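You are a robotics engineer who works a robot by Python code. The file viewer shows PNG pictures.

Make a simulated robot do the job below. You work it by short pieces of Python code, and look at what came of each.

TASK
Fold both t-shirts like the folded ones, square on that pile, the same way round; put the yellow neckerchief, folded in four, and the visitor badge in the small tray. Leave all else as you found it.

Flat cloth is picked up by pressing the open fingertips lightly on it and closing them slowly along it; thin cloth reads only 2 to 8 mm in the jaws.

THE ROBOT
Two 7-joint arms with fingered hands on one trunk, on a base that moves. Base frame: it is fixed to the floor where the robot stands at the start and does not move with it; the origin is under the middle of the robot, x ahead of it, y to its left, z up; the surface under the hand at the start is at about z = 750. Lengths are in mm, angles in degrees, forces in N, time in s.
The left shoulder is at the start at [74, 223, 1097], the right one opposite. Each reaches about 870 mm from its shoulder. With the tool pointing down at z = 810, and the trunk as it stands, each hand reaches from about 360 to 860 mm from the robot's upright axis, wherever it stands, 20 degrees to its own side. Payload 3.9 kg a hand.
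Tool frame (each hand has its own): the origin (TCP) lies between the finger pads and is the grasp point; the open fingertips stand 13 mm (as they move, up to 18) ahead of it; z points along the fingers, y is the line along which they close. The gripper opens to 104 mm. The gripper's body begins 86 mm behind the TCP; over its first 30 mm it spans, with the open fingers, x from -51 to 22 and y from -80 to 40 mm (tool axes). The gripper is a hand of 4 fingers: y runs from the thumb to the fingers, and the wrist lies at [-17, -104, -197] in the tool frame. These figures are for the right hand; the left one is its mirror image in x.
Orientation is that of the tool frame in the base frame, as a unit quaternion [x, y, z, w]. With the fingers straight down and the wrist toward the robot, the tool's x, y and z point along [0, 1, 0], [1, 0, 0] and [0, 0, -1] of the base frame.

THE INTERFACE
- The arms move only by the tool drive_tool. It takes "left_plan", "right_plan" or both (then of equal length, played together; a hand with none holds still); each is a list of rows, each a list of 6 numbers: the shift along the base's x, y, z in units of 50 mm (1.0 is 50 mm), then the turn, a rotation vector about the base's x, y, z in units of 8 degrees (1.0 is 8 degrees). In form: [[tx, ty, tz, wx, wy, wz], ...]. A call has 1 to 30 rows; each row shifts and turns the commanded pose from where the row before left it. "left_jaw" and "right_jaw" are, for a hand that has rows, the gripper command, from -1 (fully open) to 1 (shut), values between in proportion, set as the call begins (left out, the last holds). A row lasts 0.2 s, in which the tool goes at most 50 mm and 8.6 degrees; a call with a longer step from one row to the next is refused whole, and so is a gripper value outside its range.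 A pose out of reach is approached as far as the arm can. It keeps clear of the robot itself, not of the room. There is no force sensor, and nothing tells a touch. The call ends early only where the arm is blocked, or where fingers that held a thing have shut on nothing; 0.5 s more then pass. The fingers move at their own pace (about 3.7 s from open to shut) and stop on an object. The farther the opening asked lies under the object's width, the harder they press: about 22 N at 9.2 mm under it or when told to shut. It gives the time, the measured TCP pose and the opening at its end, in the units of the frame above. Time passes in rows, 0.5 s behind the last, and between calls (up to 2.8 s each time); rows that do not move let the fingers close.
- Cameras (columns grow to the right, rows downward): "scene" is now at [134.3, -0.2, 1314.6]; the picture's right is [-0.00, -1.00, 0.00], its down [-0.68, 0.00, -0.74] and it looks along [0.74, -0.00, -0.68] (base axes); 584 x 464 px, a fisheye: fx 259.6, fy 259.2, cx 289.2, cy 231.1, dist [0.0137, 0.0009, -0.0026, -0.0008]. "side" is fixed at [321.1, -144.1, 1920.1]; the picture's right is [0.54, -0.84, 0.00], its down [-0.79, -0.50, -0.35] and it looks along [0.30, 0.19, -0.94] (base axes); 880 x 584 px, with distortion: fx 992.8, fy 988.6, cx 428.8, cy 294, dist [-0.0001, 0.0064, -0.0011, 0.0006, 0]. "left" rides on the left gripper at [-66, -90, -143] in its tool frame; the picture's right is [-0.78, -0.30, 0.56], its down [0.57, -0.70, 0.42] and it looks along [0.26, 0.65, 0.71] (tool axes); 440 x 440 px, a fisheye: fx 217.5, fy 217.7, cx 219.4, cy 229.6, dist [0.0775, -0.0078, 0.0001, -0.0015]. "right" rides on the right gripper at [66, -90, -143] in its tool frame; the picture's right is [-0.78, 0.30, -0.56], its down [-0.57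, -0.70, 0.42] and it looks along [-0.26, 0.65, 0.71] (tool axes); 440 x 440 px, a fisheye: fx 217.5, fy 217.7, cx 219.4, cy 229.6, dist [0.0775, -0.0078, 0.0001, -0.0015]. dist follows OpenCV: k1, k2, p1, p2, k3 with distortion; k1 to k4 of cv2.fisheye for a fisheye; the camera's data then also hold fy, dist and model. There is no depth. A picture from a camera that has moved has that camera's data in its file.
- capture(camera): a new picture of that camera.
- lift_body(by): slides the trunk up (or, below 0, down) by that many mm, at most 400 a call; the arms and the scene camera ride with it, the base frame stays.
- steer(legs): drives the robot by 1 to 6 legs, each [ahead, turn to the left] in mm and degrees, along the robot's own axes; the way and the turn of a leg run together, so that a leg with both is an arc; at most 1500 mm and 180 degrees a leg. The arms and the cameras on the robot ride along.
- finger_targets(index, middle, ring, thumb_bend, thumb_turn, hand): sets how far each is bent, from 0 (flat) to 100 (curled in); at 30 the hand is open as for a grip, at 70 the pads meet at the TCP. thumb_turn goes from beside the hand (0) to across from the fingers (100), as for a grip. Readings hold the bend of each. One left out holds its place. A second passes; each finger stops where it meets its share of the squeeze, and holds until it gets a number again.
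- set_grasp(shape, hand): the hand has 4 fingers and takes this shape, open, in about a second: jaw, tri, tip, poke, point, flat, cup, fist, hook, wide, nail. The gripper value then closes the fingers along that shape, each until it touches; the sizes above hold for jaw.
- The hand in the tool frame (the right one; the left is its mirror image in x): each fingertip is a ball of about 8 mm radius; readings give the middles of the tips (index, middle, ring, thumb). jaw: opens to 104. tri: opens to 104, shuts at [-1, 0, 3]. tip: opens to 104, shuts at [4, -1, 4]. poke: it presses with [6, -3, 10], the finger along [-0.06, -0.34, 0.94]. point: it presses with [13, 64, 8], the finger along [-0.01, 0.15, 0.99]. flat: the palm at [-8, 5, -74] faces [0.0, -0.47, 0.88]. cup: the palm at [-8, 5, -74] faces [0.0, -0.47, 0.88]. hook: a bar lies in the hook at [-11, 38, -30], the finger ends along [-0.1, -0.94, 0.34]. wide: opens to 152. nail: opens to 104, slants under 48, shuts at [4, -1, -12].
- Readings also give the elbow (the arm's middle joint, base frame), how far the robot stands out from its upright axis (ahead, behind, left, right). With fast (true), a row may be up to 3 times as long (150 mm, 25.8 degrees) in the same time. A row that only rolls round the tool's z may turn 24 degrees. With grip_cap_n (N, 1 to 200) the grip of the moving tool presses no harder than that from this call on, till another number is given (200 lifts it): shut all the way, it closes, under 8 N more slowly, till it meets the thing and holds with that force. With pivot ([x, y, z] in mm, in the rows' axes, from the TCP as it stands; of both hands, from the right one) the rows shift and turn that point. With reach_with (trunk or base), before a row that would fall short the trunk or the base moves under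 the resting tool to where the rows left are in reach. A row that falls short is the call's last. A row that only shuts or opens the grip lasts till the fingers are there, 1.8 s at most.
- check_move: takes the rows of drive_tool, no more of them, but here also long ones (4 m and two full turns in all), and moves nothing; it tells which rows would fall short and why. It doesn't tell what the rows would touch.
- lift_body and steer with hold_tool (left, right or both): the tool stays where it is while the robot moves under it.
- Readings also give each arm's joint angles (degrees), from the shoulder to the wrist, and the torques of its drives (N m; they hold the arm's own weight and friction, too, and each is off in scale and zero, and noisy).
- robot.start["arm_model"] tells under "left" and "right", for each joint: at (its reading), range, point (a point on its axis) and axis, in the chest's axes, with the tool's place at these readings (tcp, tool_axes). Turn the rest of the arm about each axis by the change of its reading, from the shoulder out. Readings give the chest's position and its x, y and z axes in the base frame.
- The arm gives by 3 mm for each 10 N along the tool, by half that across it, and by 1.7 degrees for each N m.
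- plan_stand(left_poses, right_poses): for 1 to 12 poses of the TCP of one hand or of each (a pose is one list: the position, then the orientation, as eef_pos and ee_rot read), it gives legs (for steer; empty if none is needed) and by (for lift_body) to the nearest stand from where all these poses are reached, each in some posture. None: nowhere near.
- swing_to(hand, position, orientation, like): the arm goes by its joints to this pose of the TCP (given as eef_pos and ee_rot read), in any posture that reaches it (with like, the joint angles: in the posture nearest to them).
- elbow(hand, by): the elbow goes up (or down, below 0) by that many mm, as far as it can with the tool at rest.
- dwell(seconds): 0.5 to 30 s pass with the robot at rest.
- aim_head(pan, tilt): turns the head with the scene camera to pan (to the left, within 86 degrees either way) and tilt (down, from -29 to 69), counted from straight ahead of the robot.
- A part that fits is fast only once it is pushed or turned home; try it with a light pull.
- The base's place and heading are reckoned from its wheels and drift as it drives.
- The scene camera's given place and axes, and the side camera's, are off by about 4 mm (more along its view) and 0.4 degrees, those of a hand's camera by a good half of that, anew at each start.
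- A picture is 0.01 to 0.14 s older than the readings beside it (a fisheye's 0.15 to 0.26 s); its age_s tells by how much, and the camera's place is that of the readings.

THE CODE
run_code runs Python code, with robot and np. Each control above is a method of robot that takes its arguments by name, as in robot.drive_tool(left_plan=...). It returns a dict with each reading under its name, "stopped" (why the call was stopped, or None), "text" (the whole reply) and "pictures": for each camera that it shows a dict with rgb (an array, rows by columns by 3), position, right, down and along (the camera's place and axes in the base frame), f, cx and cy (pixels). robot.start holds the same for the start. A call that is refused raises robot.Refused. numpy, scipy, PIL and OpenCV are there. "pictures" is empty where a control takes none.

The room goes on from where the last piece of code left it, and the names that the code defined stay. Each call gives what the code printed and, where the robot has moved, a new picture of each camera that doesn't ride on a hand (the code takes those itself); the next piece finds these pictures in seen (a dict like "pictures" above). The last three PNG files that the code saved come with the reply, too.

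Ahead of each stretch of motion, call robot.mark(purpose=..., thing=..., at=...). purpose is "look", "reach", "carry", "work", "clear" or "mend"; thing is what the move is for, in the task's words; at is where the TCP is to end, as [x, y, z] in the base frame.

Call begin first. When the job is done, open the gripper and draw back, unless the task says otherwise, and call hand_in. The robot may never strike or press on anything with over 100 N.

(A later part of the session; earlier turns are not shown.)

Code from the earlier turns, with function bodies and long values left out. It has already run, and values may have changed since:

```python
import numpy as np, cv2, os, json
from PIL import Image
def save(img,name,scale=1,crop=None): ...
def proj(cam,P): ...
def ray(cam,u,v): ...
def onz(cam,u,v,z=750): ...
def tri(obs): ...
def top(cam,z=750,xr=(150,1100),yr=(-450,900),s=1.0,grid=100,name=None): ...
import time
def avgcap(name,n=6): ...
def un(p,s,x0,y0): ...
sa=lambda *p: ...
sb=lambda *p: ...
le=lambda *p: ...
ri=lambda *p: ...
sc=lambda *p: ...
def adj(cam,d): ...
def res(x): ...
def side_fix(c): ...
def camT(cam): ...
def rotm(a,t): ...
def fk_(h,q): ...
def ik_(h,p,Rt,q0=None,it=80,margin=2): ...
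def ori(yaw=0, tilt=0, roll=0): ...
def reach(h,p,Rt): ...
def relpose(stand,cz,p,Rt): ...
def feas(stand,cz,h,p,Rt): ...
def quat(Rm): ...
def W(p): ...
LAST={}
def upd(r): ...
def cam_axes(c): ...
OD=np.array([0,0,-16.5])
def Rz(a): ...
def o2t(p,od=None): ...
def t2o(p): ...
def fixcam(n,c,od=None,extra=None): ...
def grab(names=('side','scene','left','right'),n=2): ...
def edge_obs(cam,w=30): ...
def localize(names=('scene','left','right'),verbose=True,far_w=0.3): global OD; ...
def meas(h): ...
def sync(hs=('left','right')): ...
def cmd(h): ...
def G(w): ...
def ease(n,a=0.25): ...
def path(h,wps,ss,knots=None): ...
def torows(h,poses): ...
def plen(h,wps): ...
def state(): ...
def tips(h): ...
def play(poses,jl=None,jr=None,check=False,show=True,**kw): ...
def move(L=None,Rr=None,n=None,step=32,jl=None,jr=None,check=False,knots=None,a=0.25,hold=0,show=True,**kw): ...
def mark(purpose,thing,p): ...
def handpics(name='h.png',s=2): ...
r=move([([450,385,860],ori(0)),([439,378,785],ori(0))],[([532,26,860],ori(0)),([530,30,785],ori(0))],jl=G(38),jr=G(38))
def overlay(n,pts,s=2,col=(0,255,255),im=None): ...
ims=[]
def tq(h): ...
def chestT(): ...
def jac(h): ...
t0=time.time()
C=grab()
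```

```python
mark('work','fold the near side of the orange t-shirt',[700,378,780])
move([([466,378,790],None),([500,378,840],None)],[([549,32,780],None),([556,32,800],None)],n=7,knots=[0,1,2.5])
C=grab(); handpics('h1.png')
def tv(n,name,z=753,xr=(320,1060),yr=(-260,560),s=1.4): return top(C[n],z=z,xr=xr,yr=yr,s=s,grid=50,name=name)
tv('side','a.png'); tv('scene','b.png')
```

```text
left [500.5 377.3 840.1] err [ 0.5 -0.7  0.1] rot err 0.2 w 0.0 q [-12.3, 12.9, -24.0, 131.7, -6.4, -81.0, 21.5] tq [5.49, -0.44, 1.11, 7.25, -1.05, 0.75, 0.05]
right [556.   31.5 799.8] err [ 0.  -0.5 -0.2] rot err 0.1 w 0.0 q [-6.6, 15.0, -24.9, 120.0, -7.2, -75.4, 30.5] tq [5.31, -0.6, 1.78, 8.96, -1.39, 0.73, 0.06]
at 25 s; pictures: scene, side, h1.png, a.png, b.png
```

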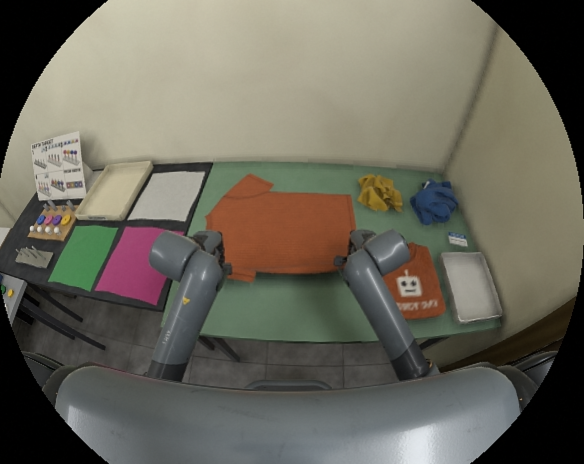

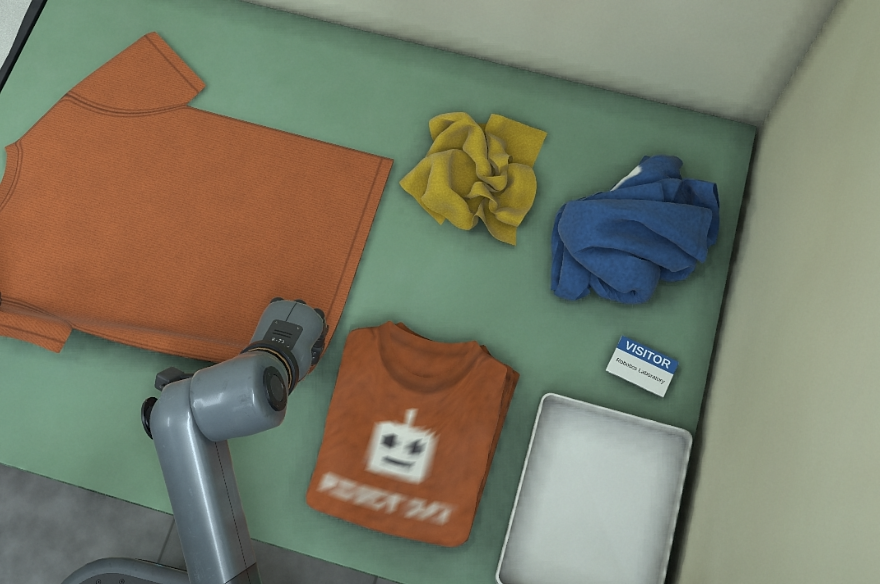

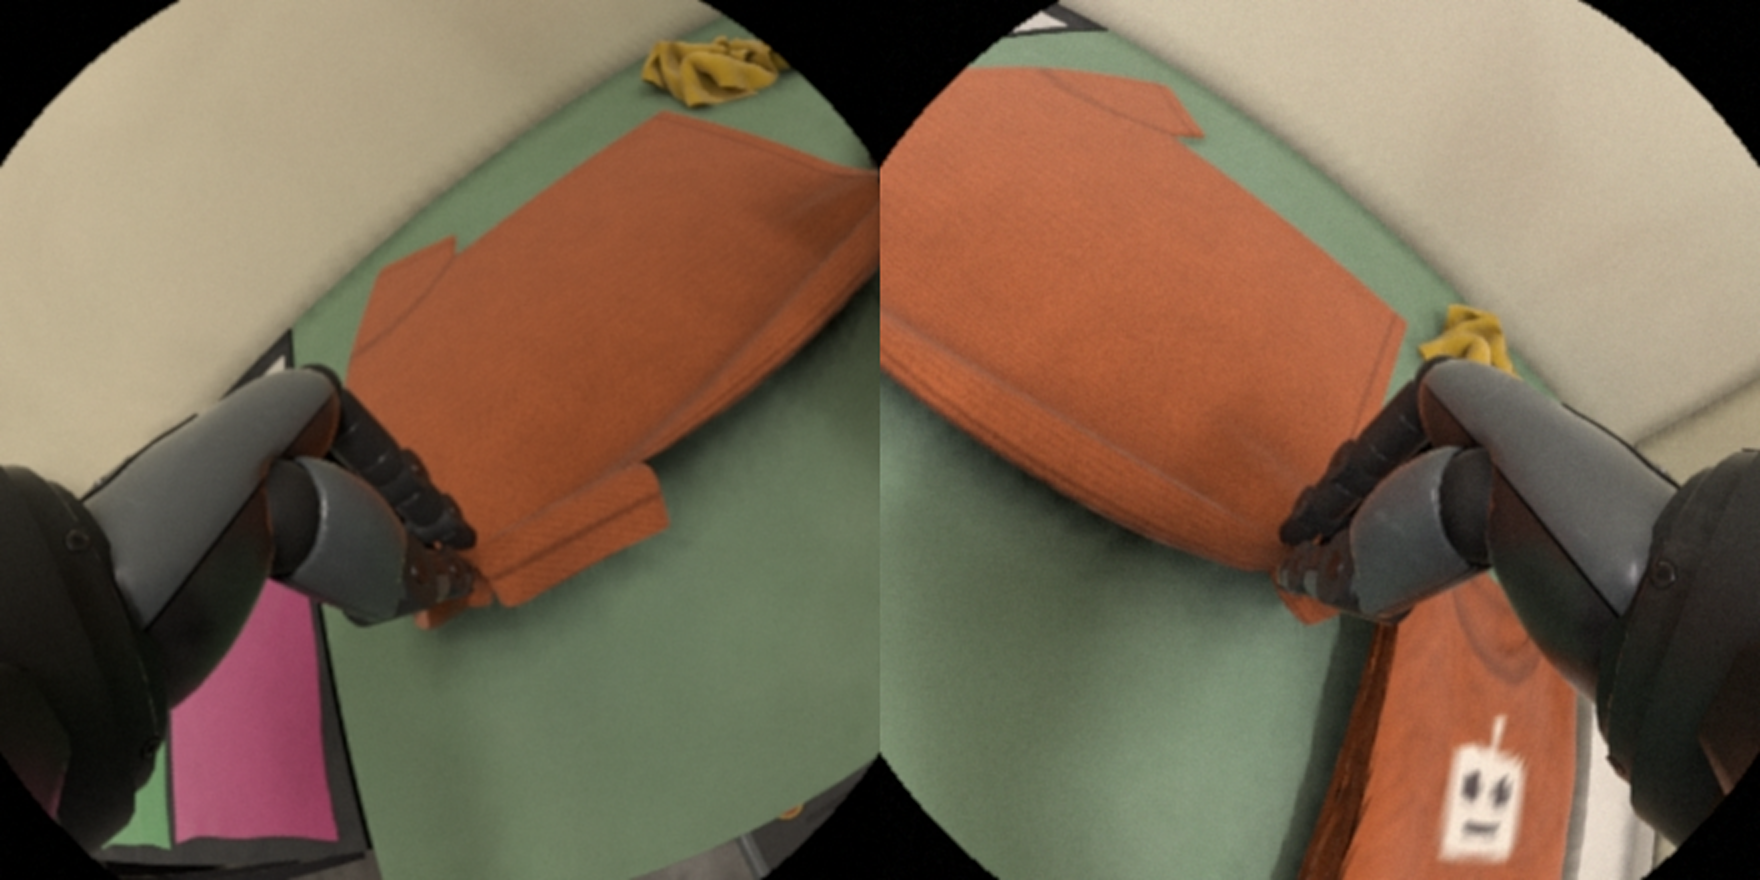

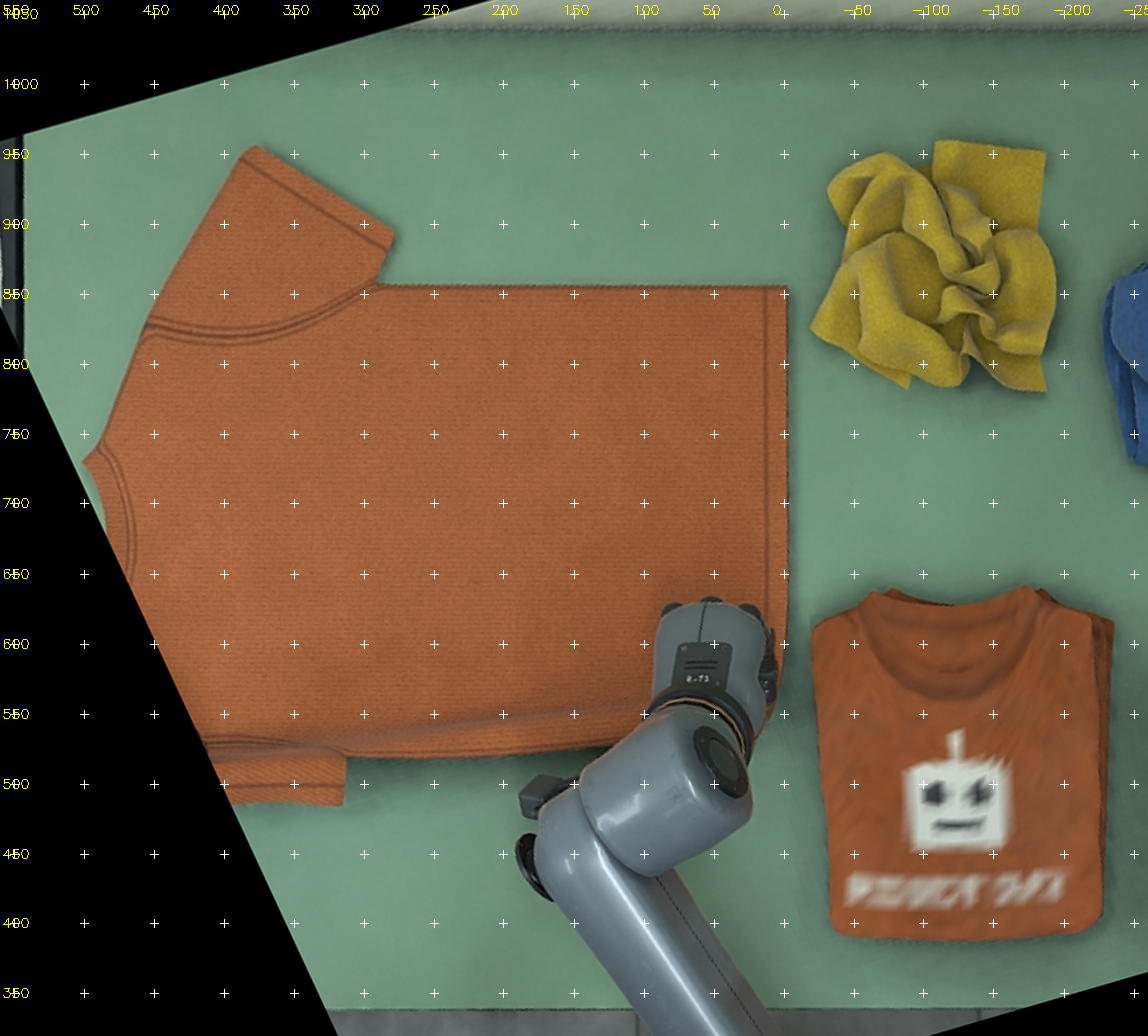

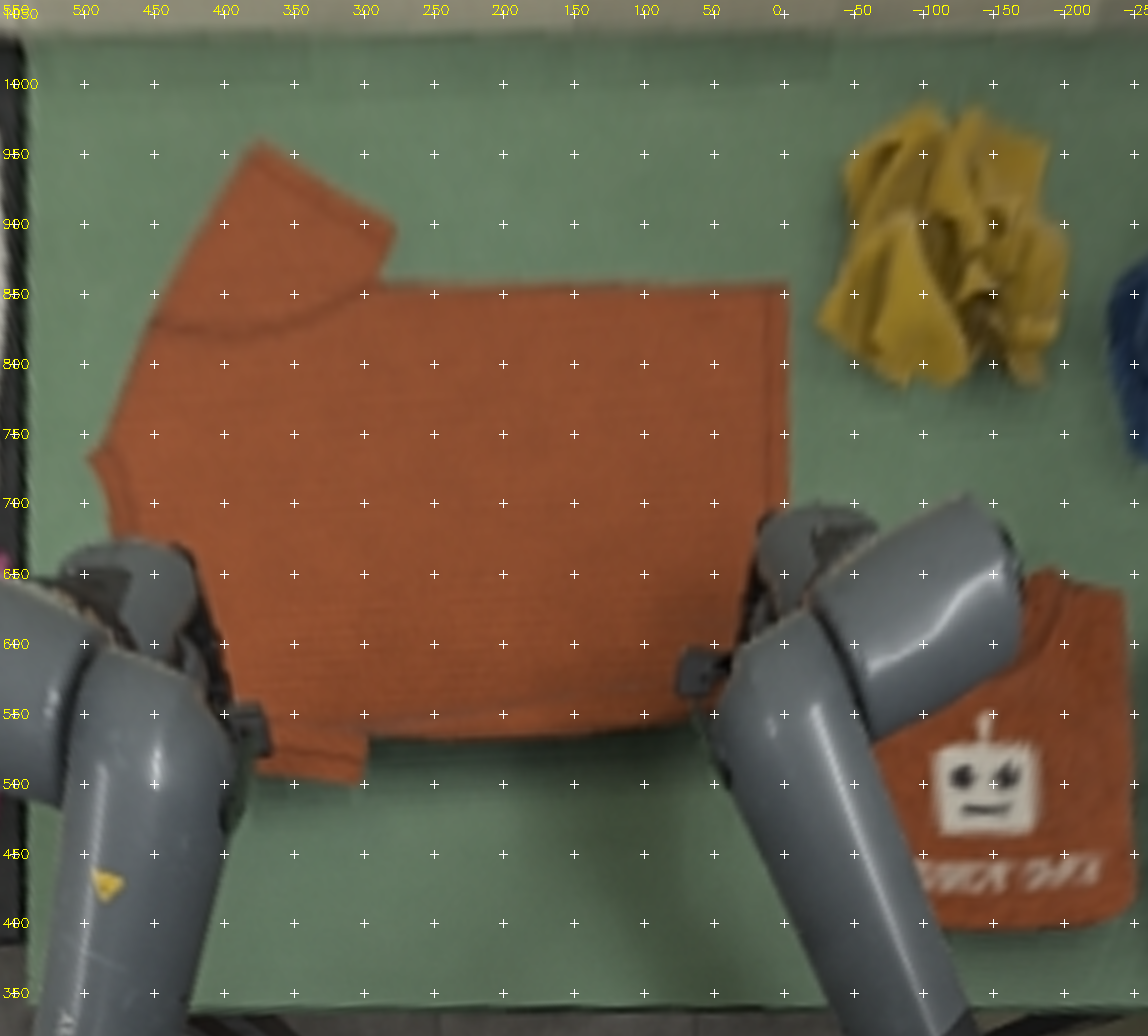

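```python
L=[([575,378,870],ori(0,-12)),([650,378,842],ori(0,-25)),([696,378,788],ori(0,-35))]
Rr=[([575,31,806],ori(0,-12)),([596,31,798],ori(0,-25)),([610,31,786],ori(0,-35))]
r=move(L,Rr,n=12,knots=[0,1,2,3],check=True)
if 'every row' in r['text']:
    move(L,Rr,n=12,knots=[0,1,2,3])
    C=grab(); handpics('h1.png'); tv('side','a.png'); tv('scene','b.png')
```

```text
every row is in reach
left fingertips at the last pose, as now bent (base frame): [[562.0, 545.0, 783.0], [556.0, 562.0, 783.0], [550.0, 580.0, 787.0], [548.0, 550.0, 791.0]]
right fingertips at the last pose, as now bent (base frame): [[570.0, 201.0, 781.0], [575.0, 184.0, 781.0], [580.0, 166.0, 786.0], [561.0, 190.0, 790.0]]
left [696.7 377.9 788.6] err [ 0.7 -0.1  0.6] rot err 0.2 w 0.0 q [50.1, 11.4, -20.7, 48.2, 28.0, -89.4, 18.0] tq [19.14, 3.45, 2.44, 6.33, -0.82, -0.05, -0.04]
right [610.3  30.8 786. ] err [ 0.3 -0.2  0. ] rot err 0.1 w 0.0 q [25.8, 13.8, -18.0, 85.9, 20.9, -102.9, 27.1] tq [13.18, 1.67, 2.74, 7.95, -1.23, 0.15, 0.04]
at 28 s; pictures: scene, side, h1.png, a.png, b.png
```

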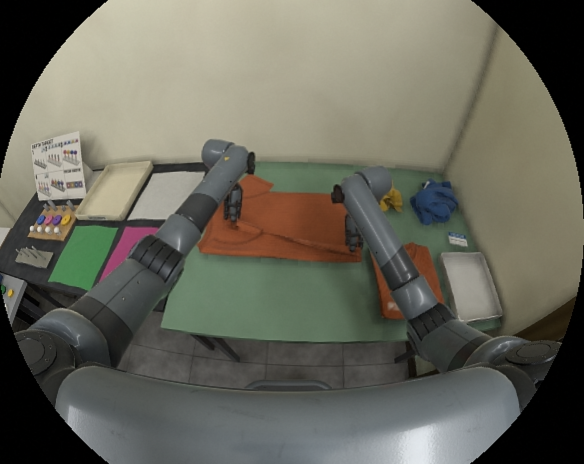

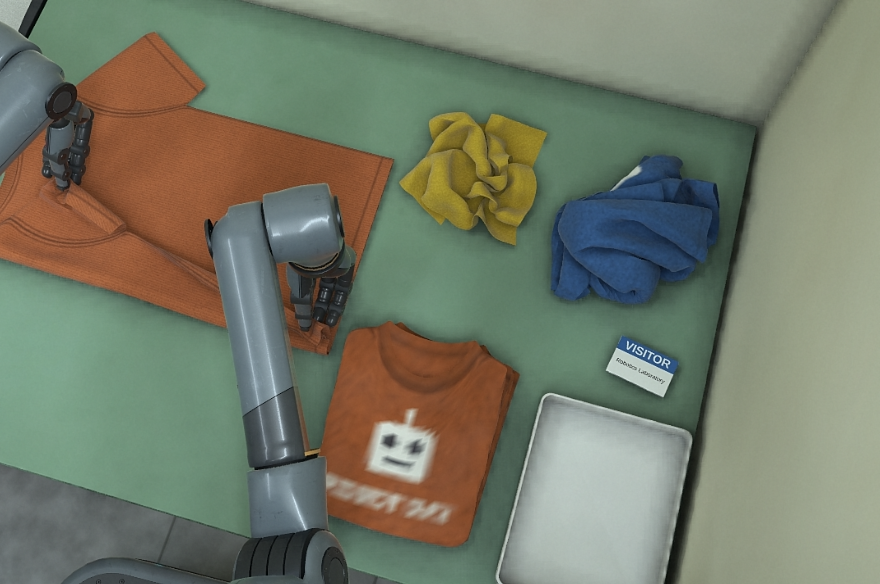

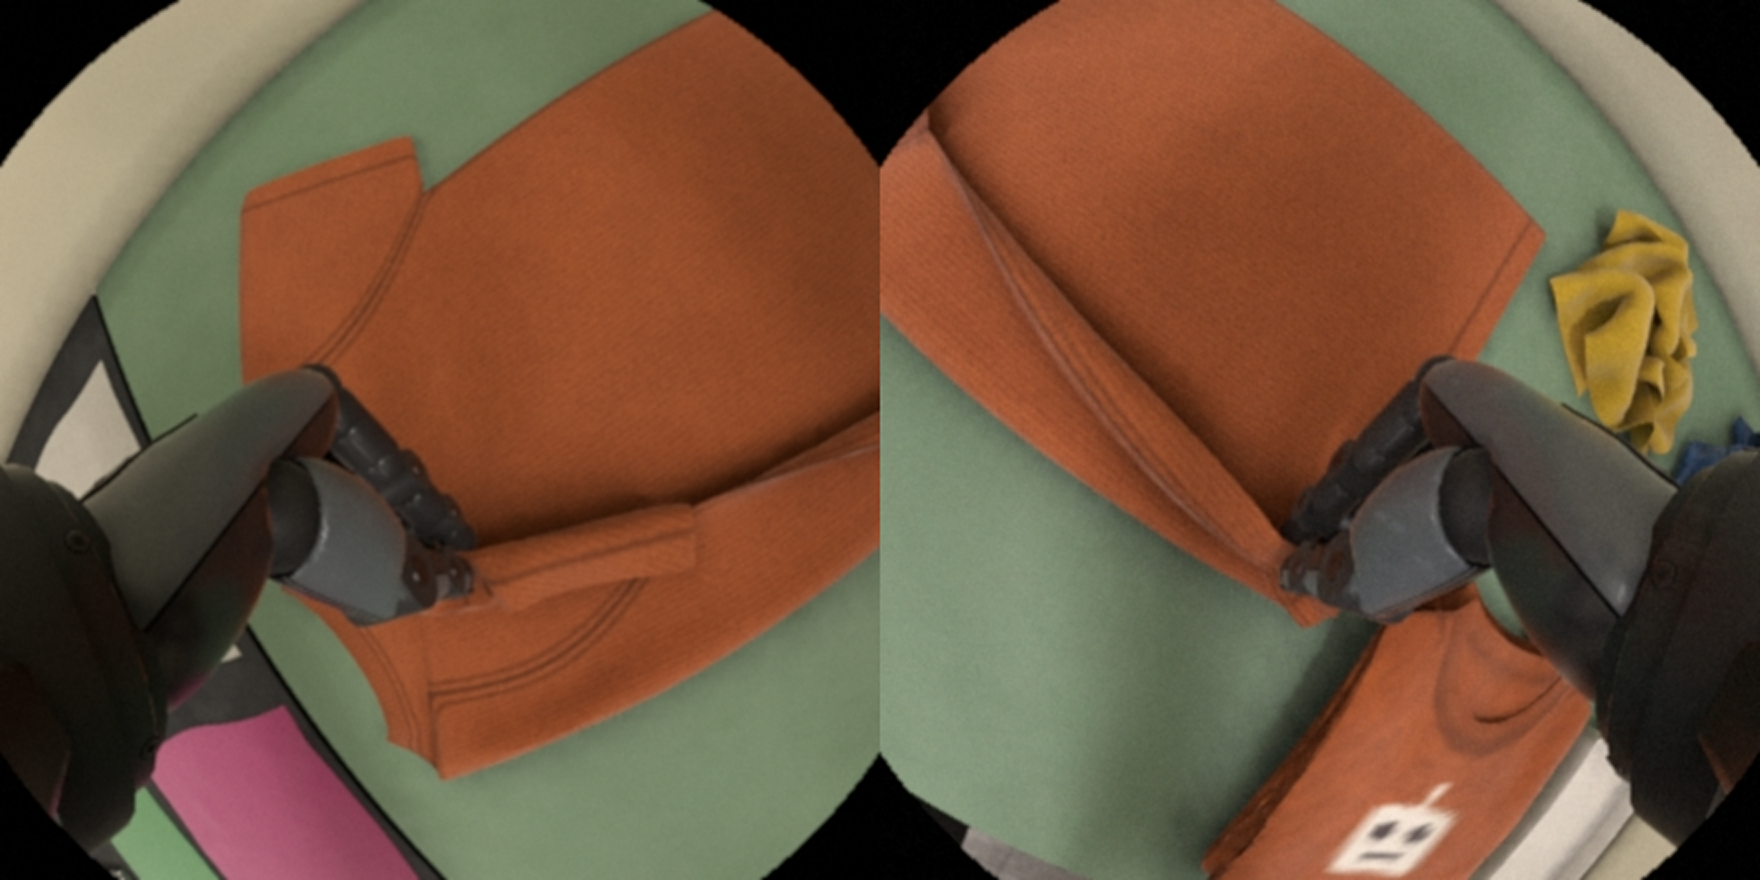

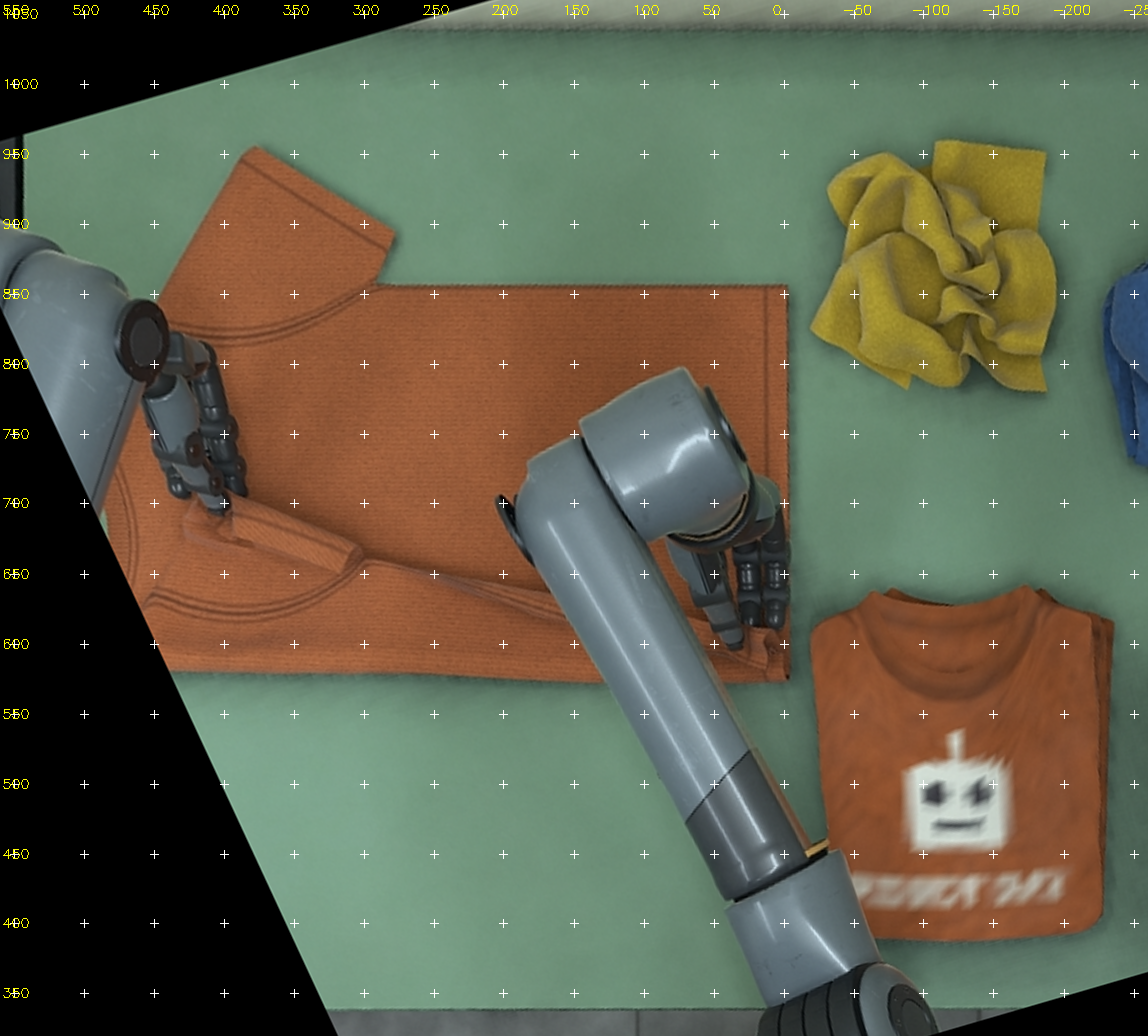

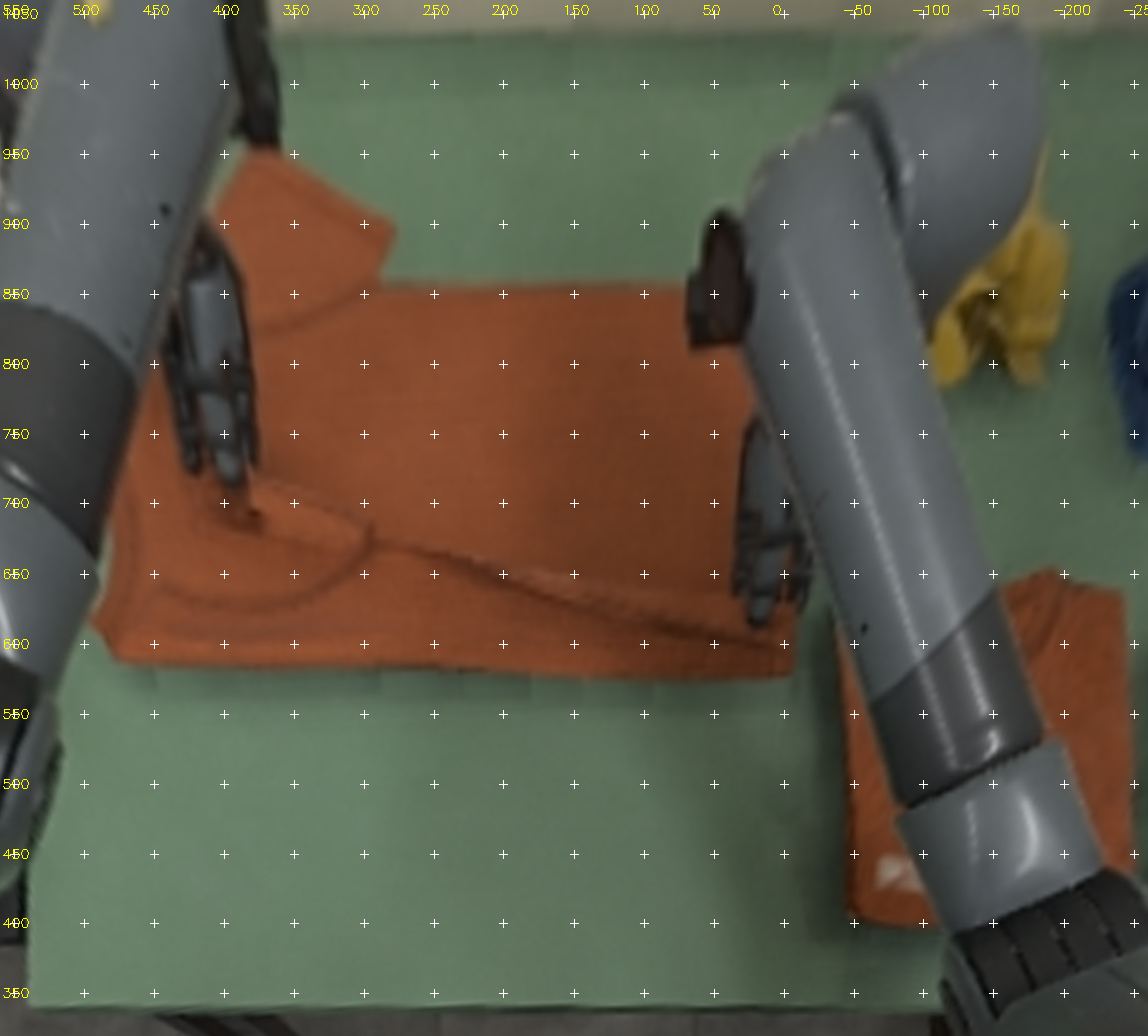

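```python
mark('clear','the near side of the orange t-shirt',[740,378,860])
L=[([712,378,780],ori(0,-22)),([755,378,775],ori(0,-8)),([765,378,800],ori(0,0)),([740,390,860],ori(0,5))]
Rr=[([626,31,780],ori(0,-22)),([669,31,775],ori(0,-8)),([685,31,800],ori(0,0)),([700,15,860],ori(0,5))]
r=move(L,Rr,n=16,knots=[0,5,10,12.5,16],a=0.1,check=True)
if 'every row' in r['text']:
    move(L,Rr,n=16,knots=[0,5,10,12.5,16],a=0.1,jl=G(30),jr=G(30))
    C=grab(); handpics('h1.png'); tv('side','a.png'); tv('scene','b.png')
```

```text
every row is in reach
left fingertips at the last pose, as now bent (base frame): [[603.0, 570.0, 857.0], [598.0, 587.0, 857.0], [590.0, 603.0, 859.0], [588.0, 574.0, 855.0]]
right fingertips at the last pose, as now bent (base frame): [[664.0, 211.0, 856.0], [669.0, 194.0, 856.0], [671.0, 176.0, 860.0], [652.0, 199.0, 855.0]]
left [739.3 390.  860.6] err [-0.7 -0.   0.6] rot err 0.3 w 29.9 q [27.7, 17.1, -19.3, 88.2, 8.9, -68.5, 25.4] tq [16.24, 2.78, 3.73, 6.97, -0.97, 0.65, 0.03]
right [699.1  14.  860.1] err [-0.9 -1.   0.1] rot err 0.3 w 31.0 q [17.5, 18.3, -18.6, 101.7, 3.7, -74.1, 29.9] tq [12.69, 1.8, 3.26, 8.2, -1.38, 0.73, 0.09]
at 32 s; pictures: scene, side, h1.png, a.png, b.png
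```

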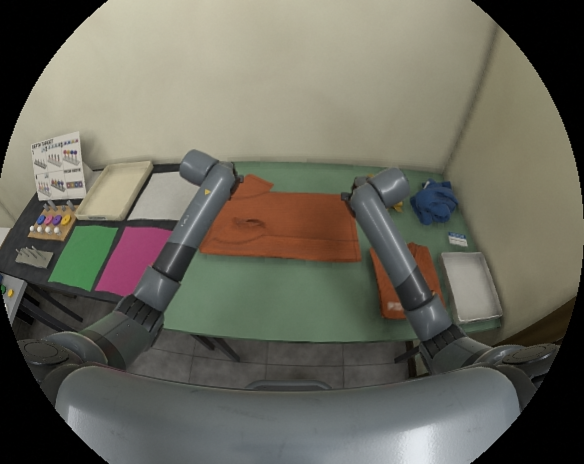

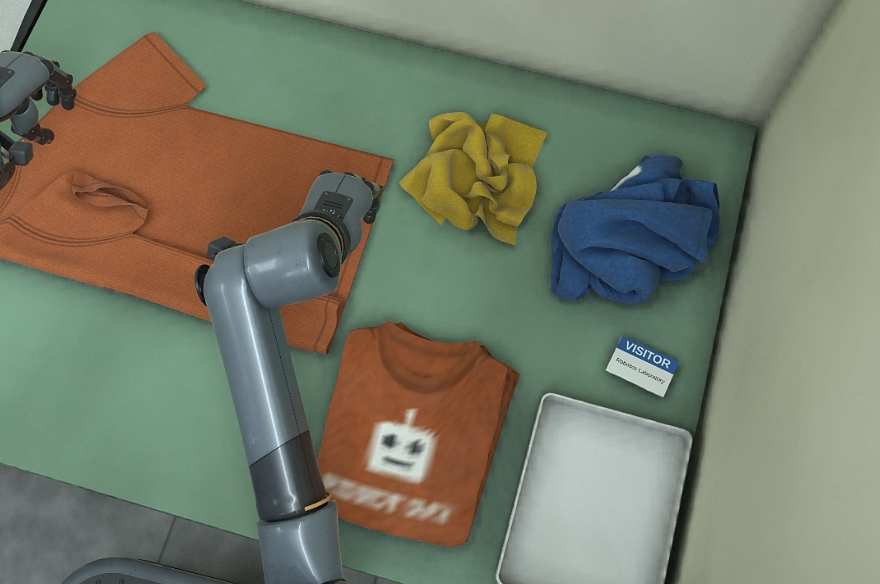

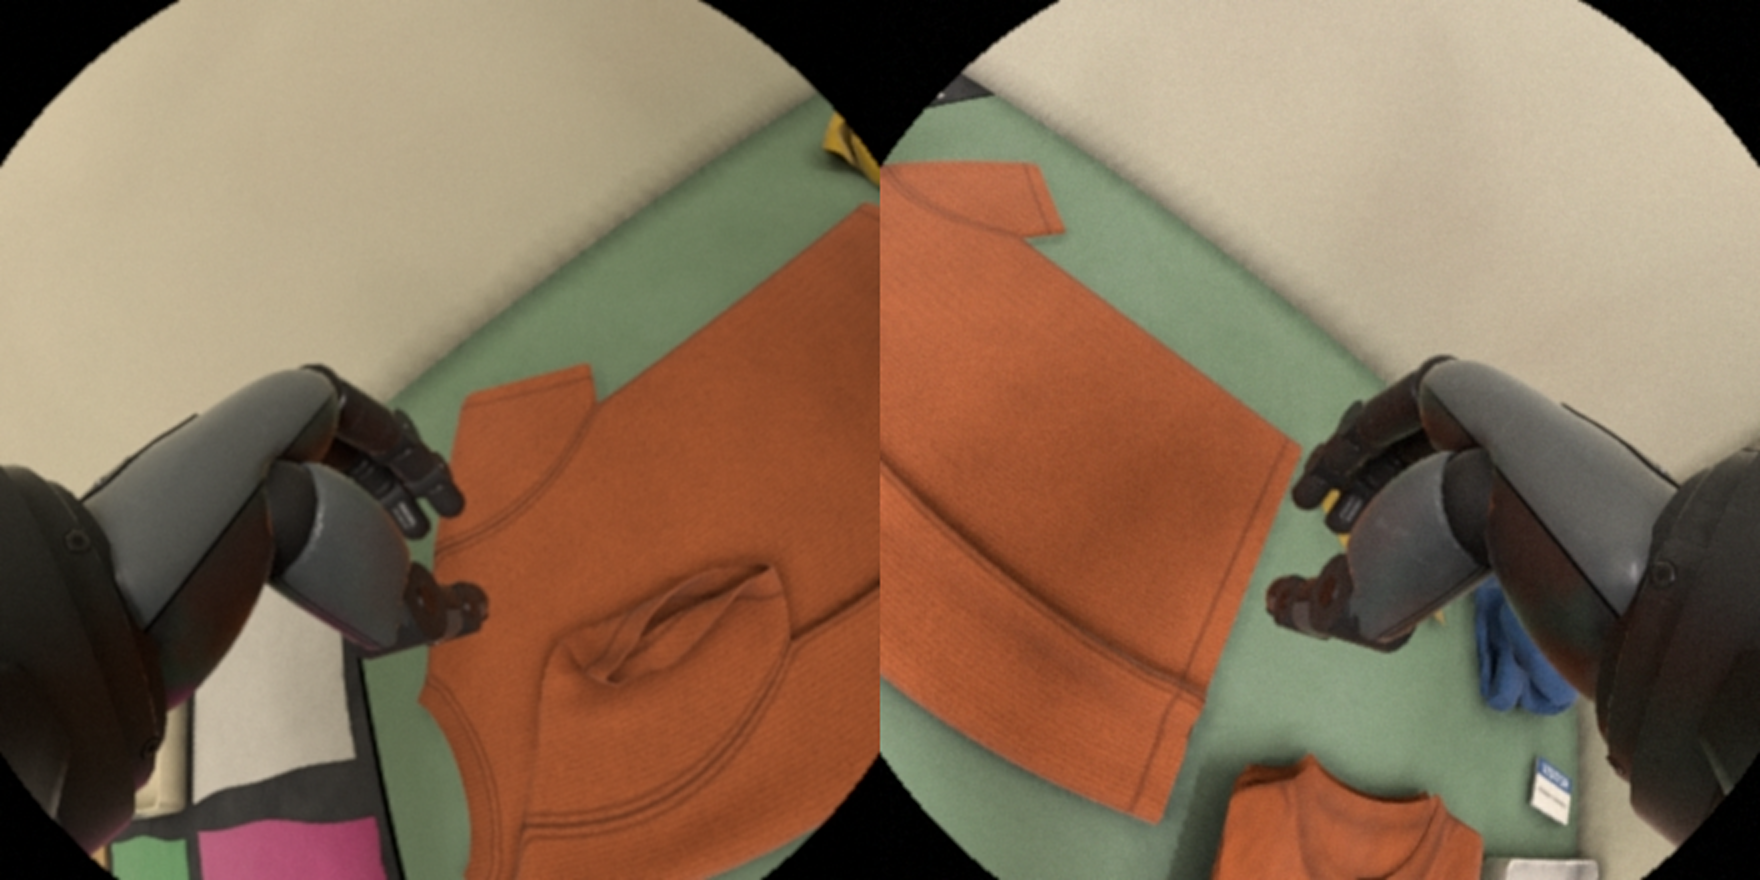

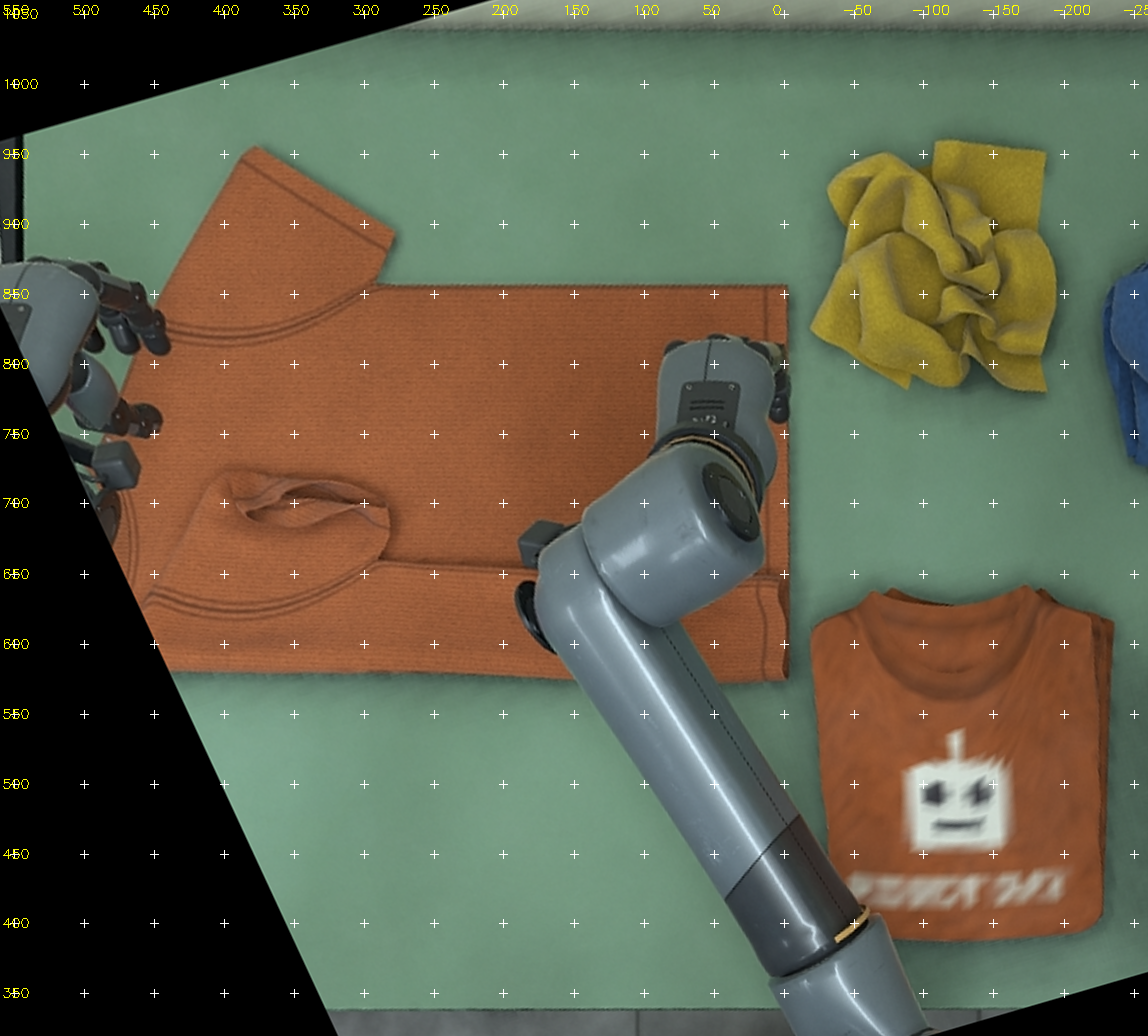

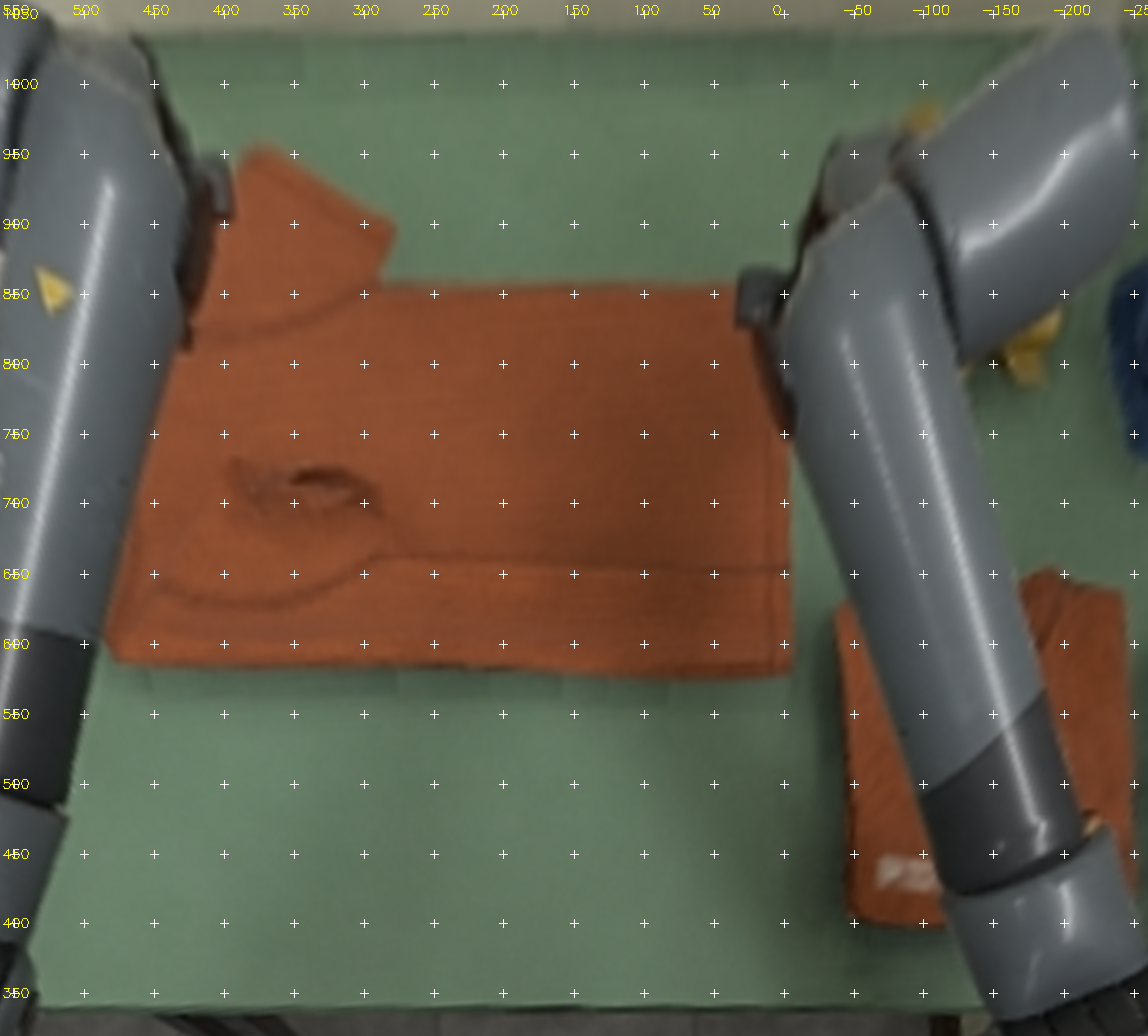

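```python
def steer(legs,**kw):
    r=upd(robot.steer(legs=[[float(a),float(b)] for a,b in legs],**kw)); sync(); return r
def stand():
    p=o2t(LAST['chest position']); a=np.array(LAST['chest axes'])[0]; return np.array([p[0],p[1],np.degrees(np.arctan2(a[1],a[0]))+OD[2],p[2]])
print(stand())
C=grab(n=4)
a=cv2.resize(C['side']['rgb'][150:270,20:180],None,fx=6,fy=6,interpolation=cv2.INTER_CUBIC)
b=cv2.resize(C['left']['rgb'][260:380,250:410],None,fx=6,fy=6,interpolation=cv2.INTER_CUBIC)
Image.fromarray(np.hstack([a,b])).save('a.png')
print(tri([(C['side'],80,196),(C['left'],305,341)]),tri([(C['side'],148,205),(C['left'],385,284)]))
```

```text
[  63.41  183.7     2.57 1187.5 ]
(array([688.59, 375.9 , 753.96]), array([1.7, 1.7])) (array([693.15, 277.42, 771.47]), array([2.9, 2.9]))
at 32 s; pictures: a.png
```

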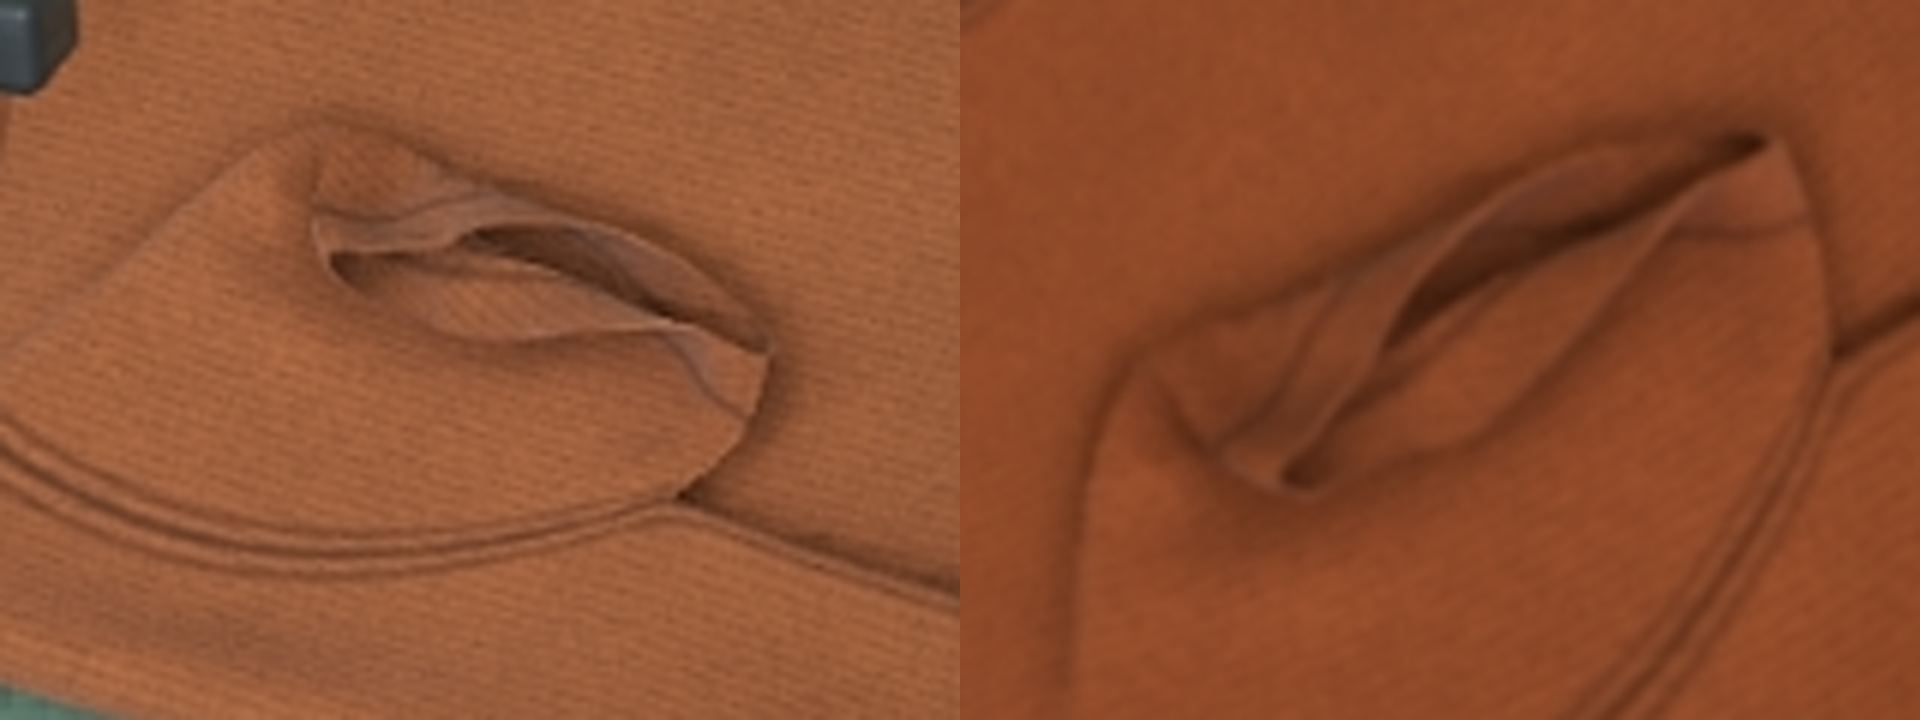

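```python
mark('work','smooth the sleeve of the orange t-shirt',[745,362,776])
L=[([670,370,815],ori(0,-12)),([650,362,780],ori(0,-15)),([662,362,775.5],ori(0,-15)),([738,362,775.5],ori(0,-15)),([755,366,800],ori(0,-8)),([765,375,835],ori(0,0))]
move(L,n=22,knots=[0,4,7,9,17,19.5,22],a=0.1)
C=grab(); handpics('h1.png'); tv('side','a.png')
```

```text
left [764.9 375.  834.9] err [-0.1  0.  -0.1] rot err 0.2 w 29.9 q [35.5, 15.4, -21.9, 74.7, 12.1, -67.3, 26.0] tq [17.72, 3.24, 3.76, 7.14, -1.02, 0.6, 0.0]
right [699.2  14.2 859.8] err [-0.8 -0.8 -0.2] rot err 0.3 w 31.0 q [17.6, 18.3, -18.6, 101.7, 3.7, -74.2, 29.9] tq [12.55, 1.47, 3.08, 8.16, -1.42, 0.8, 0.11]
at 37 s; pictures: scene, side, h1.png, a.png
```

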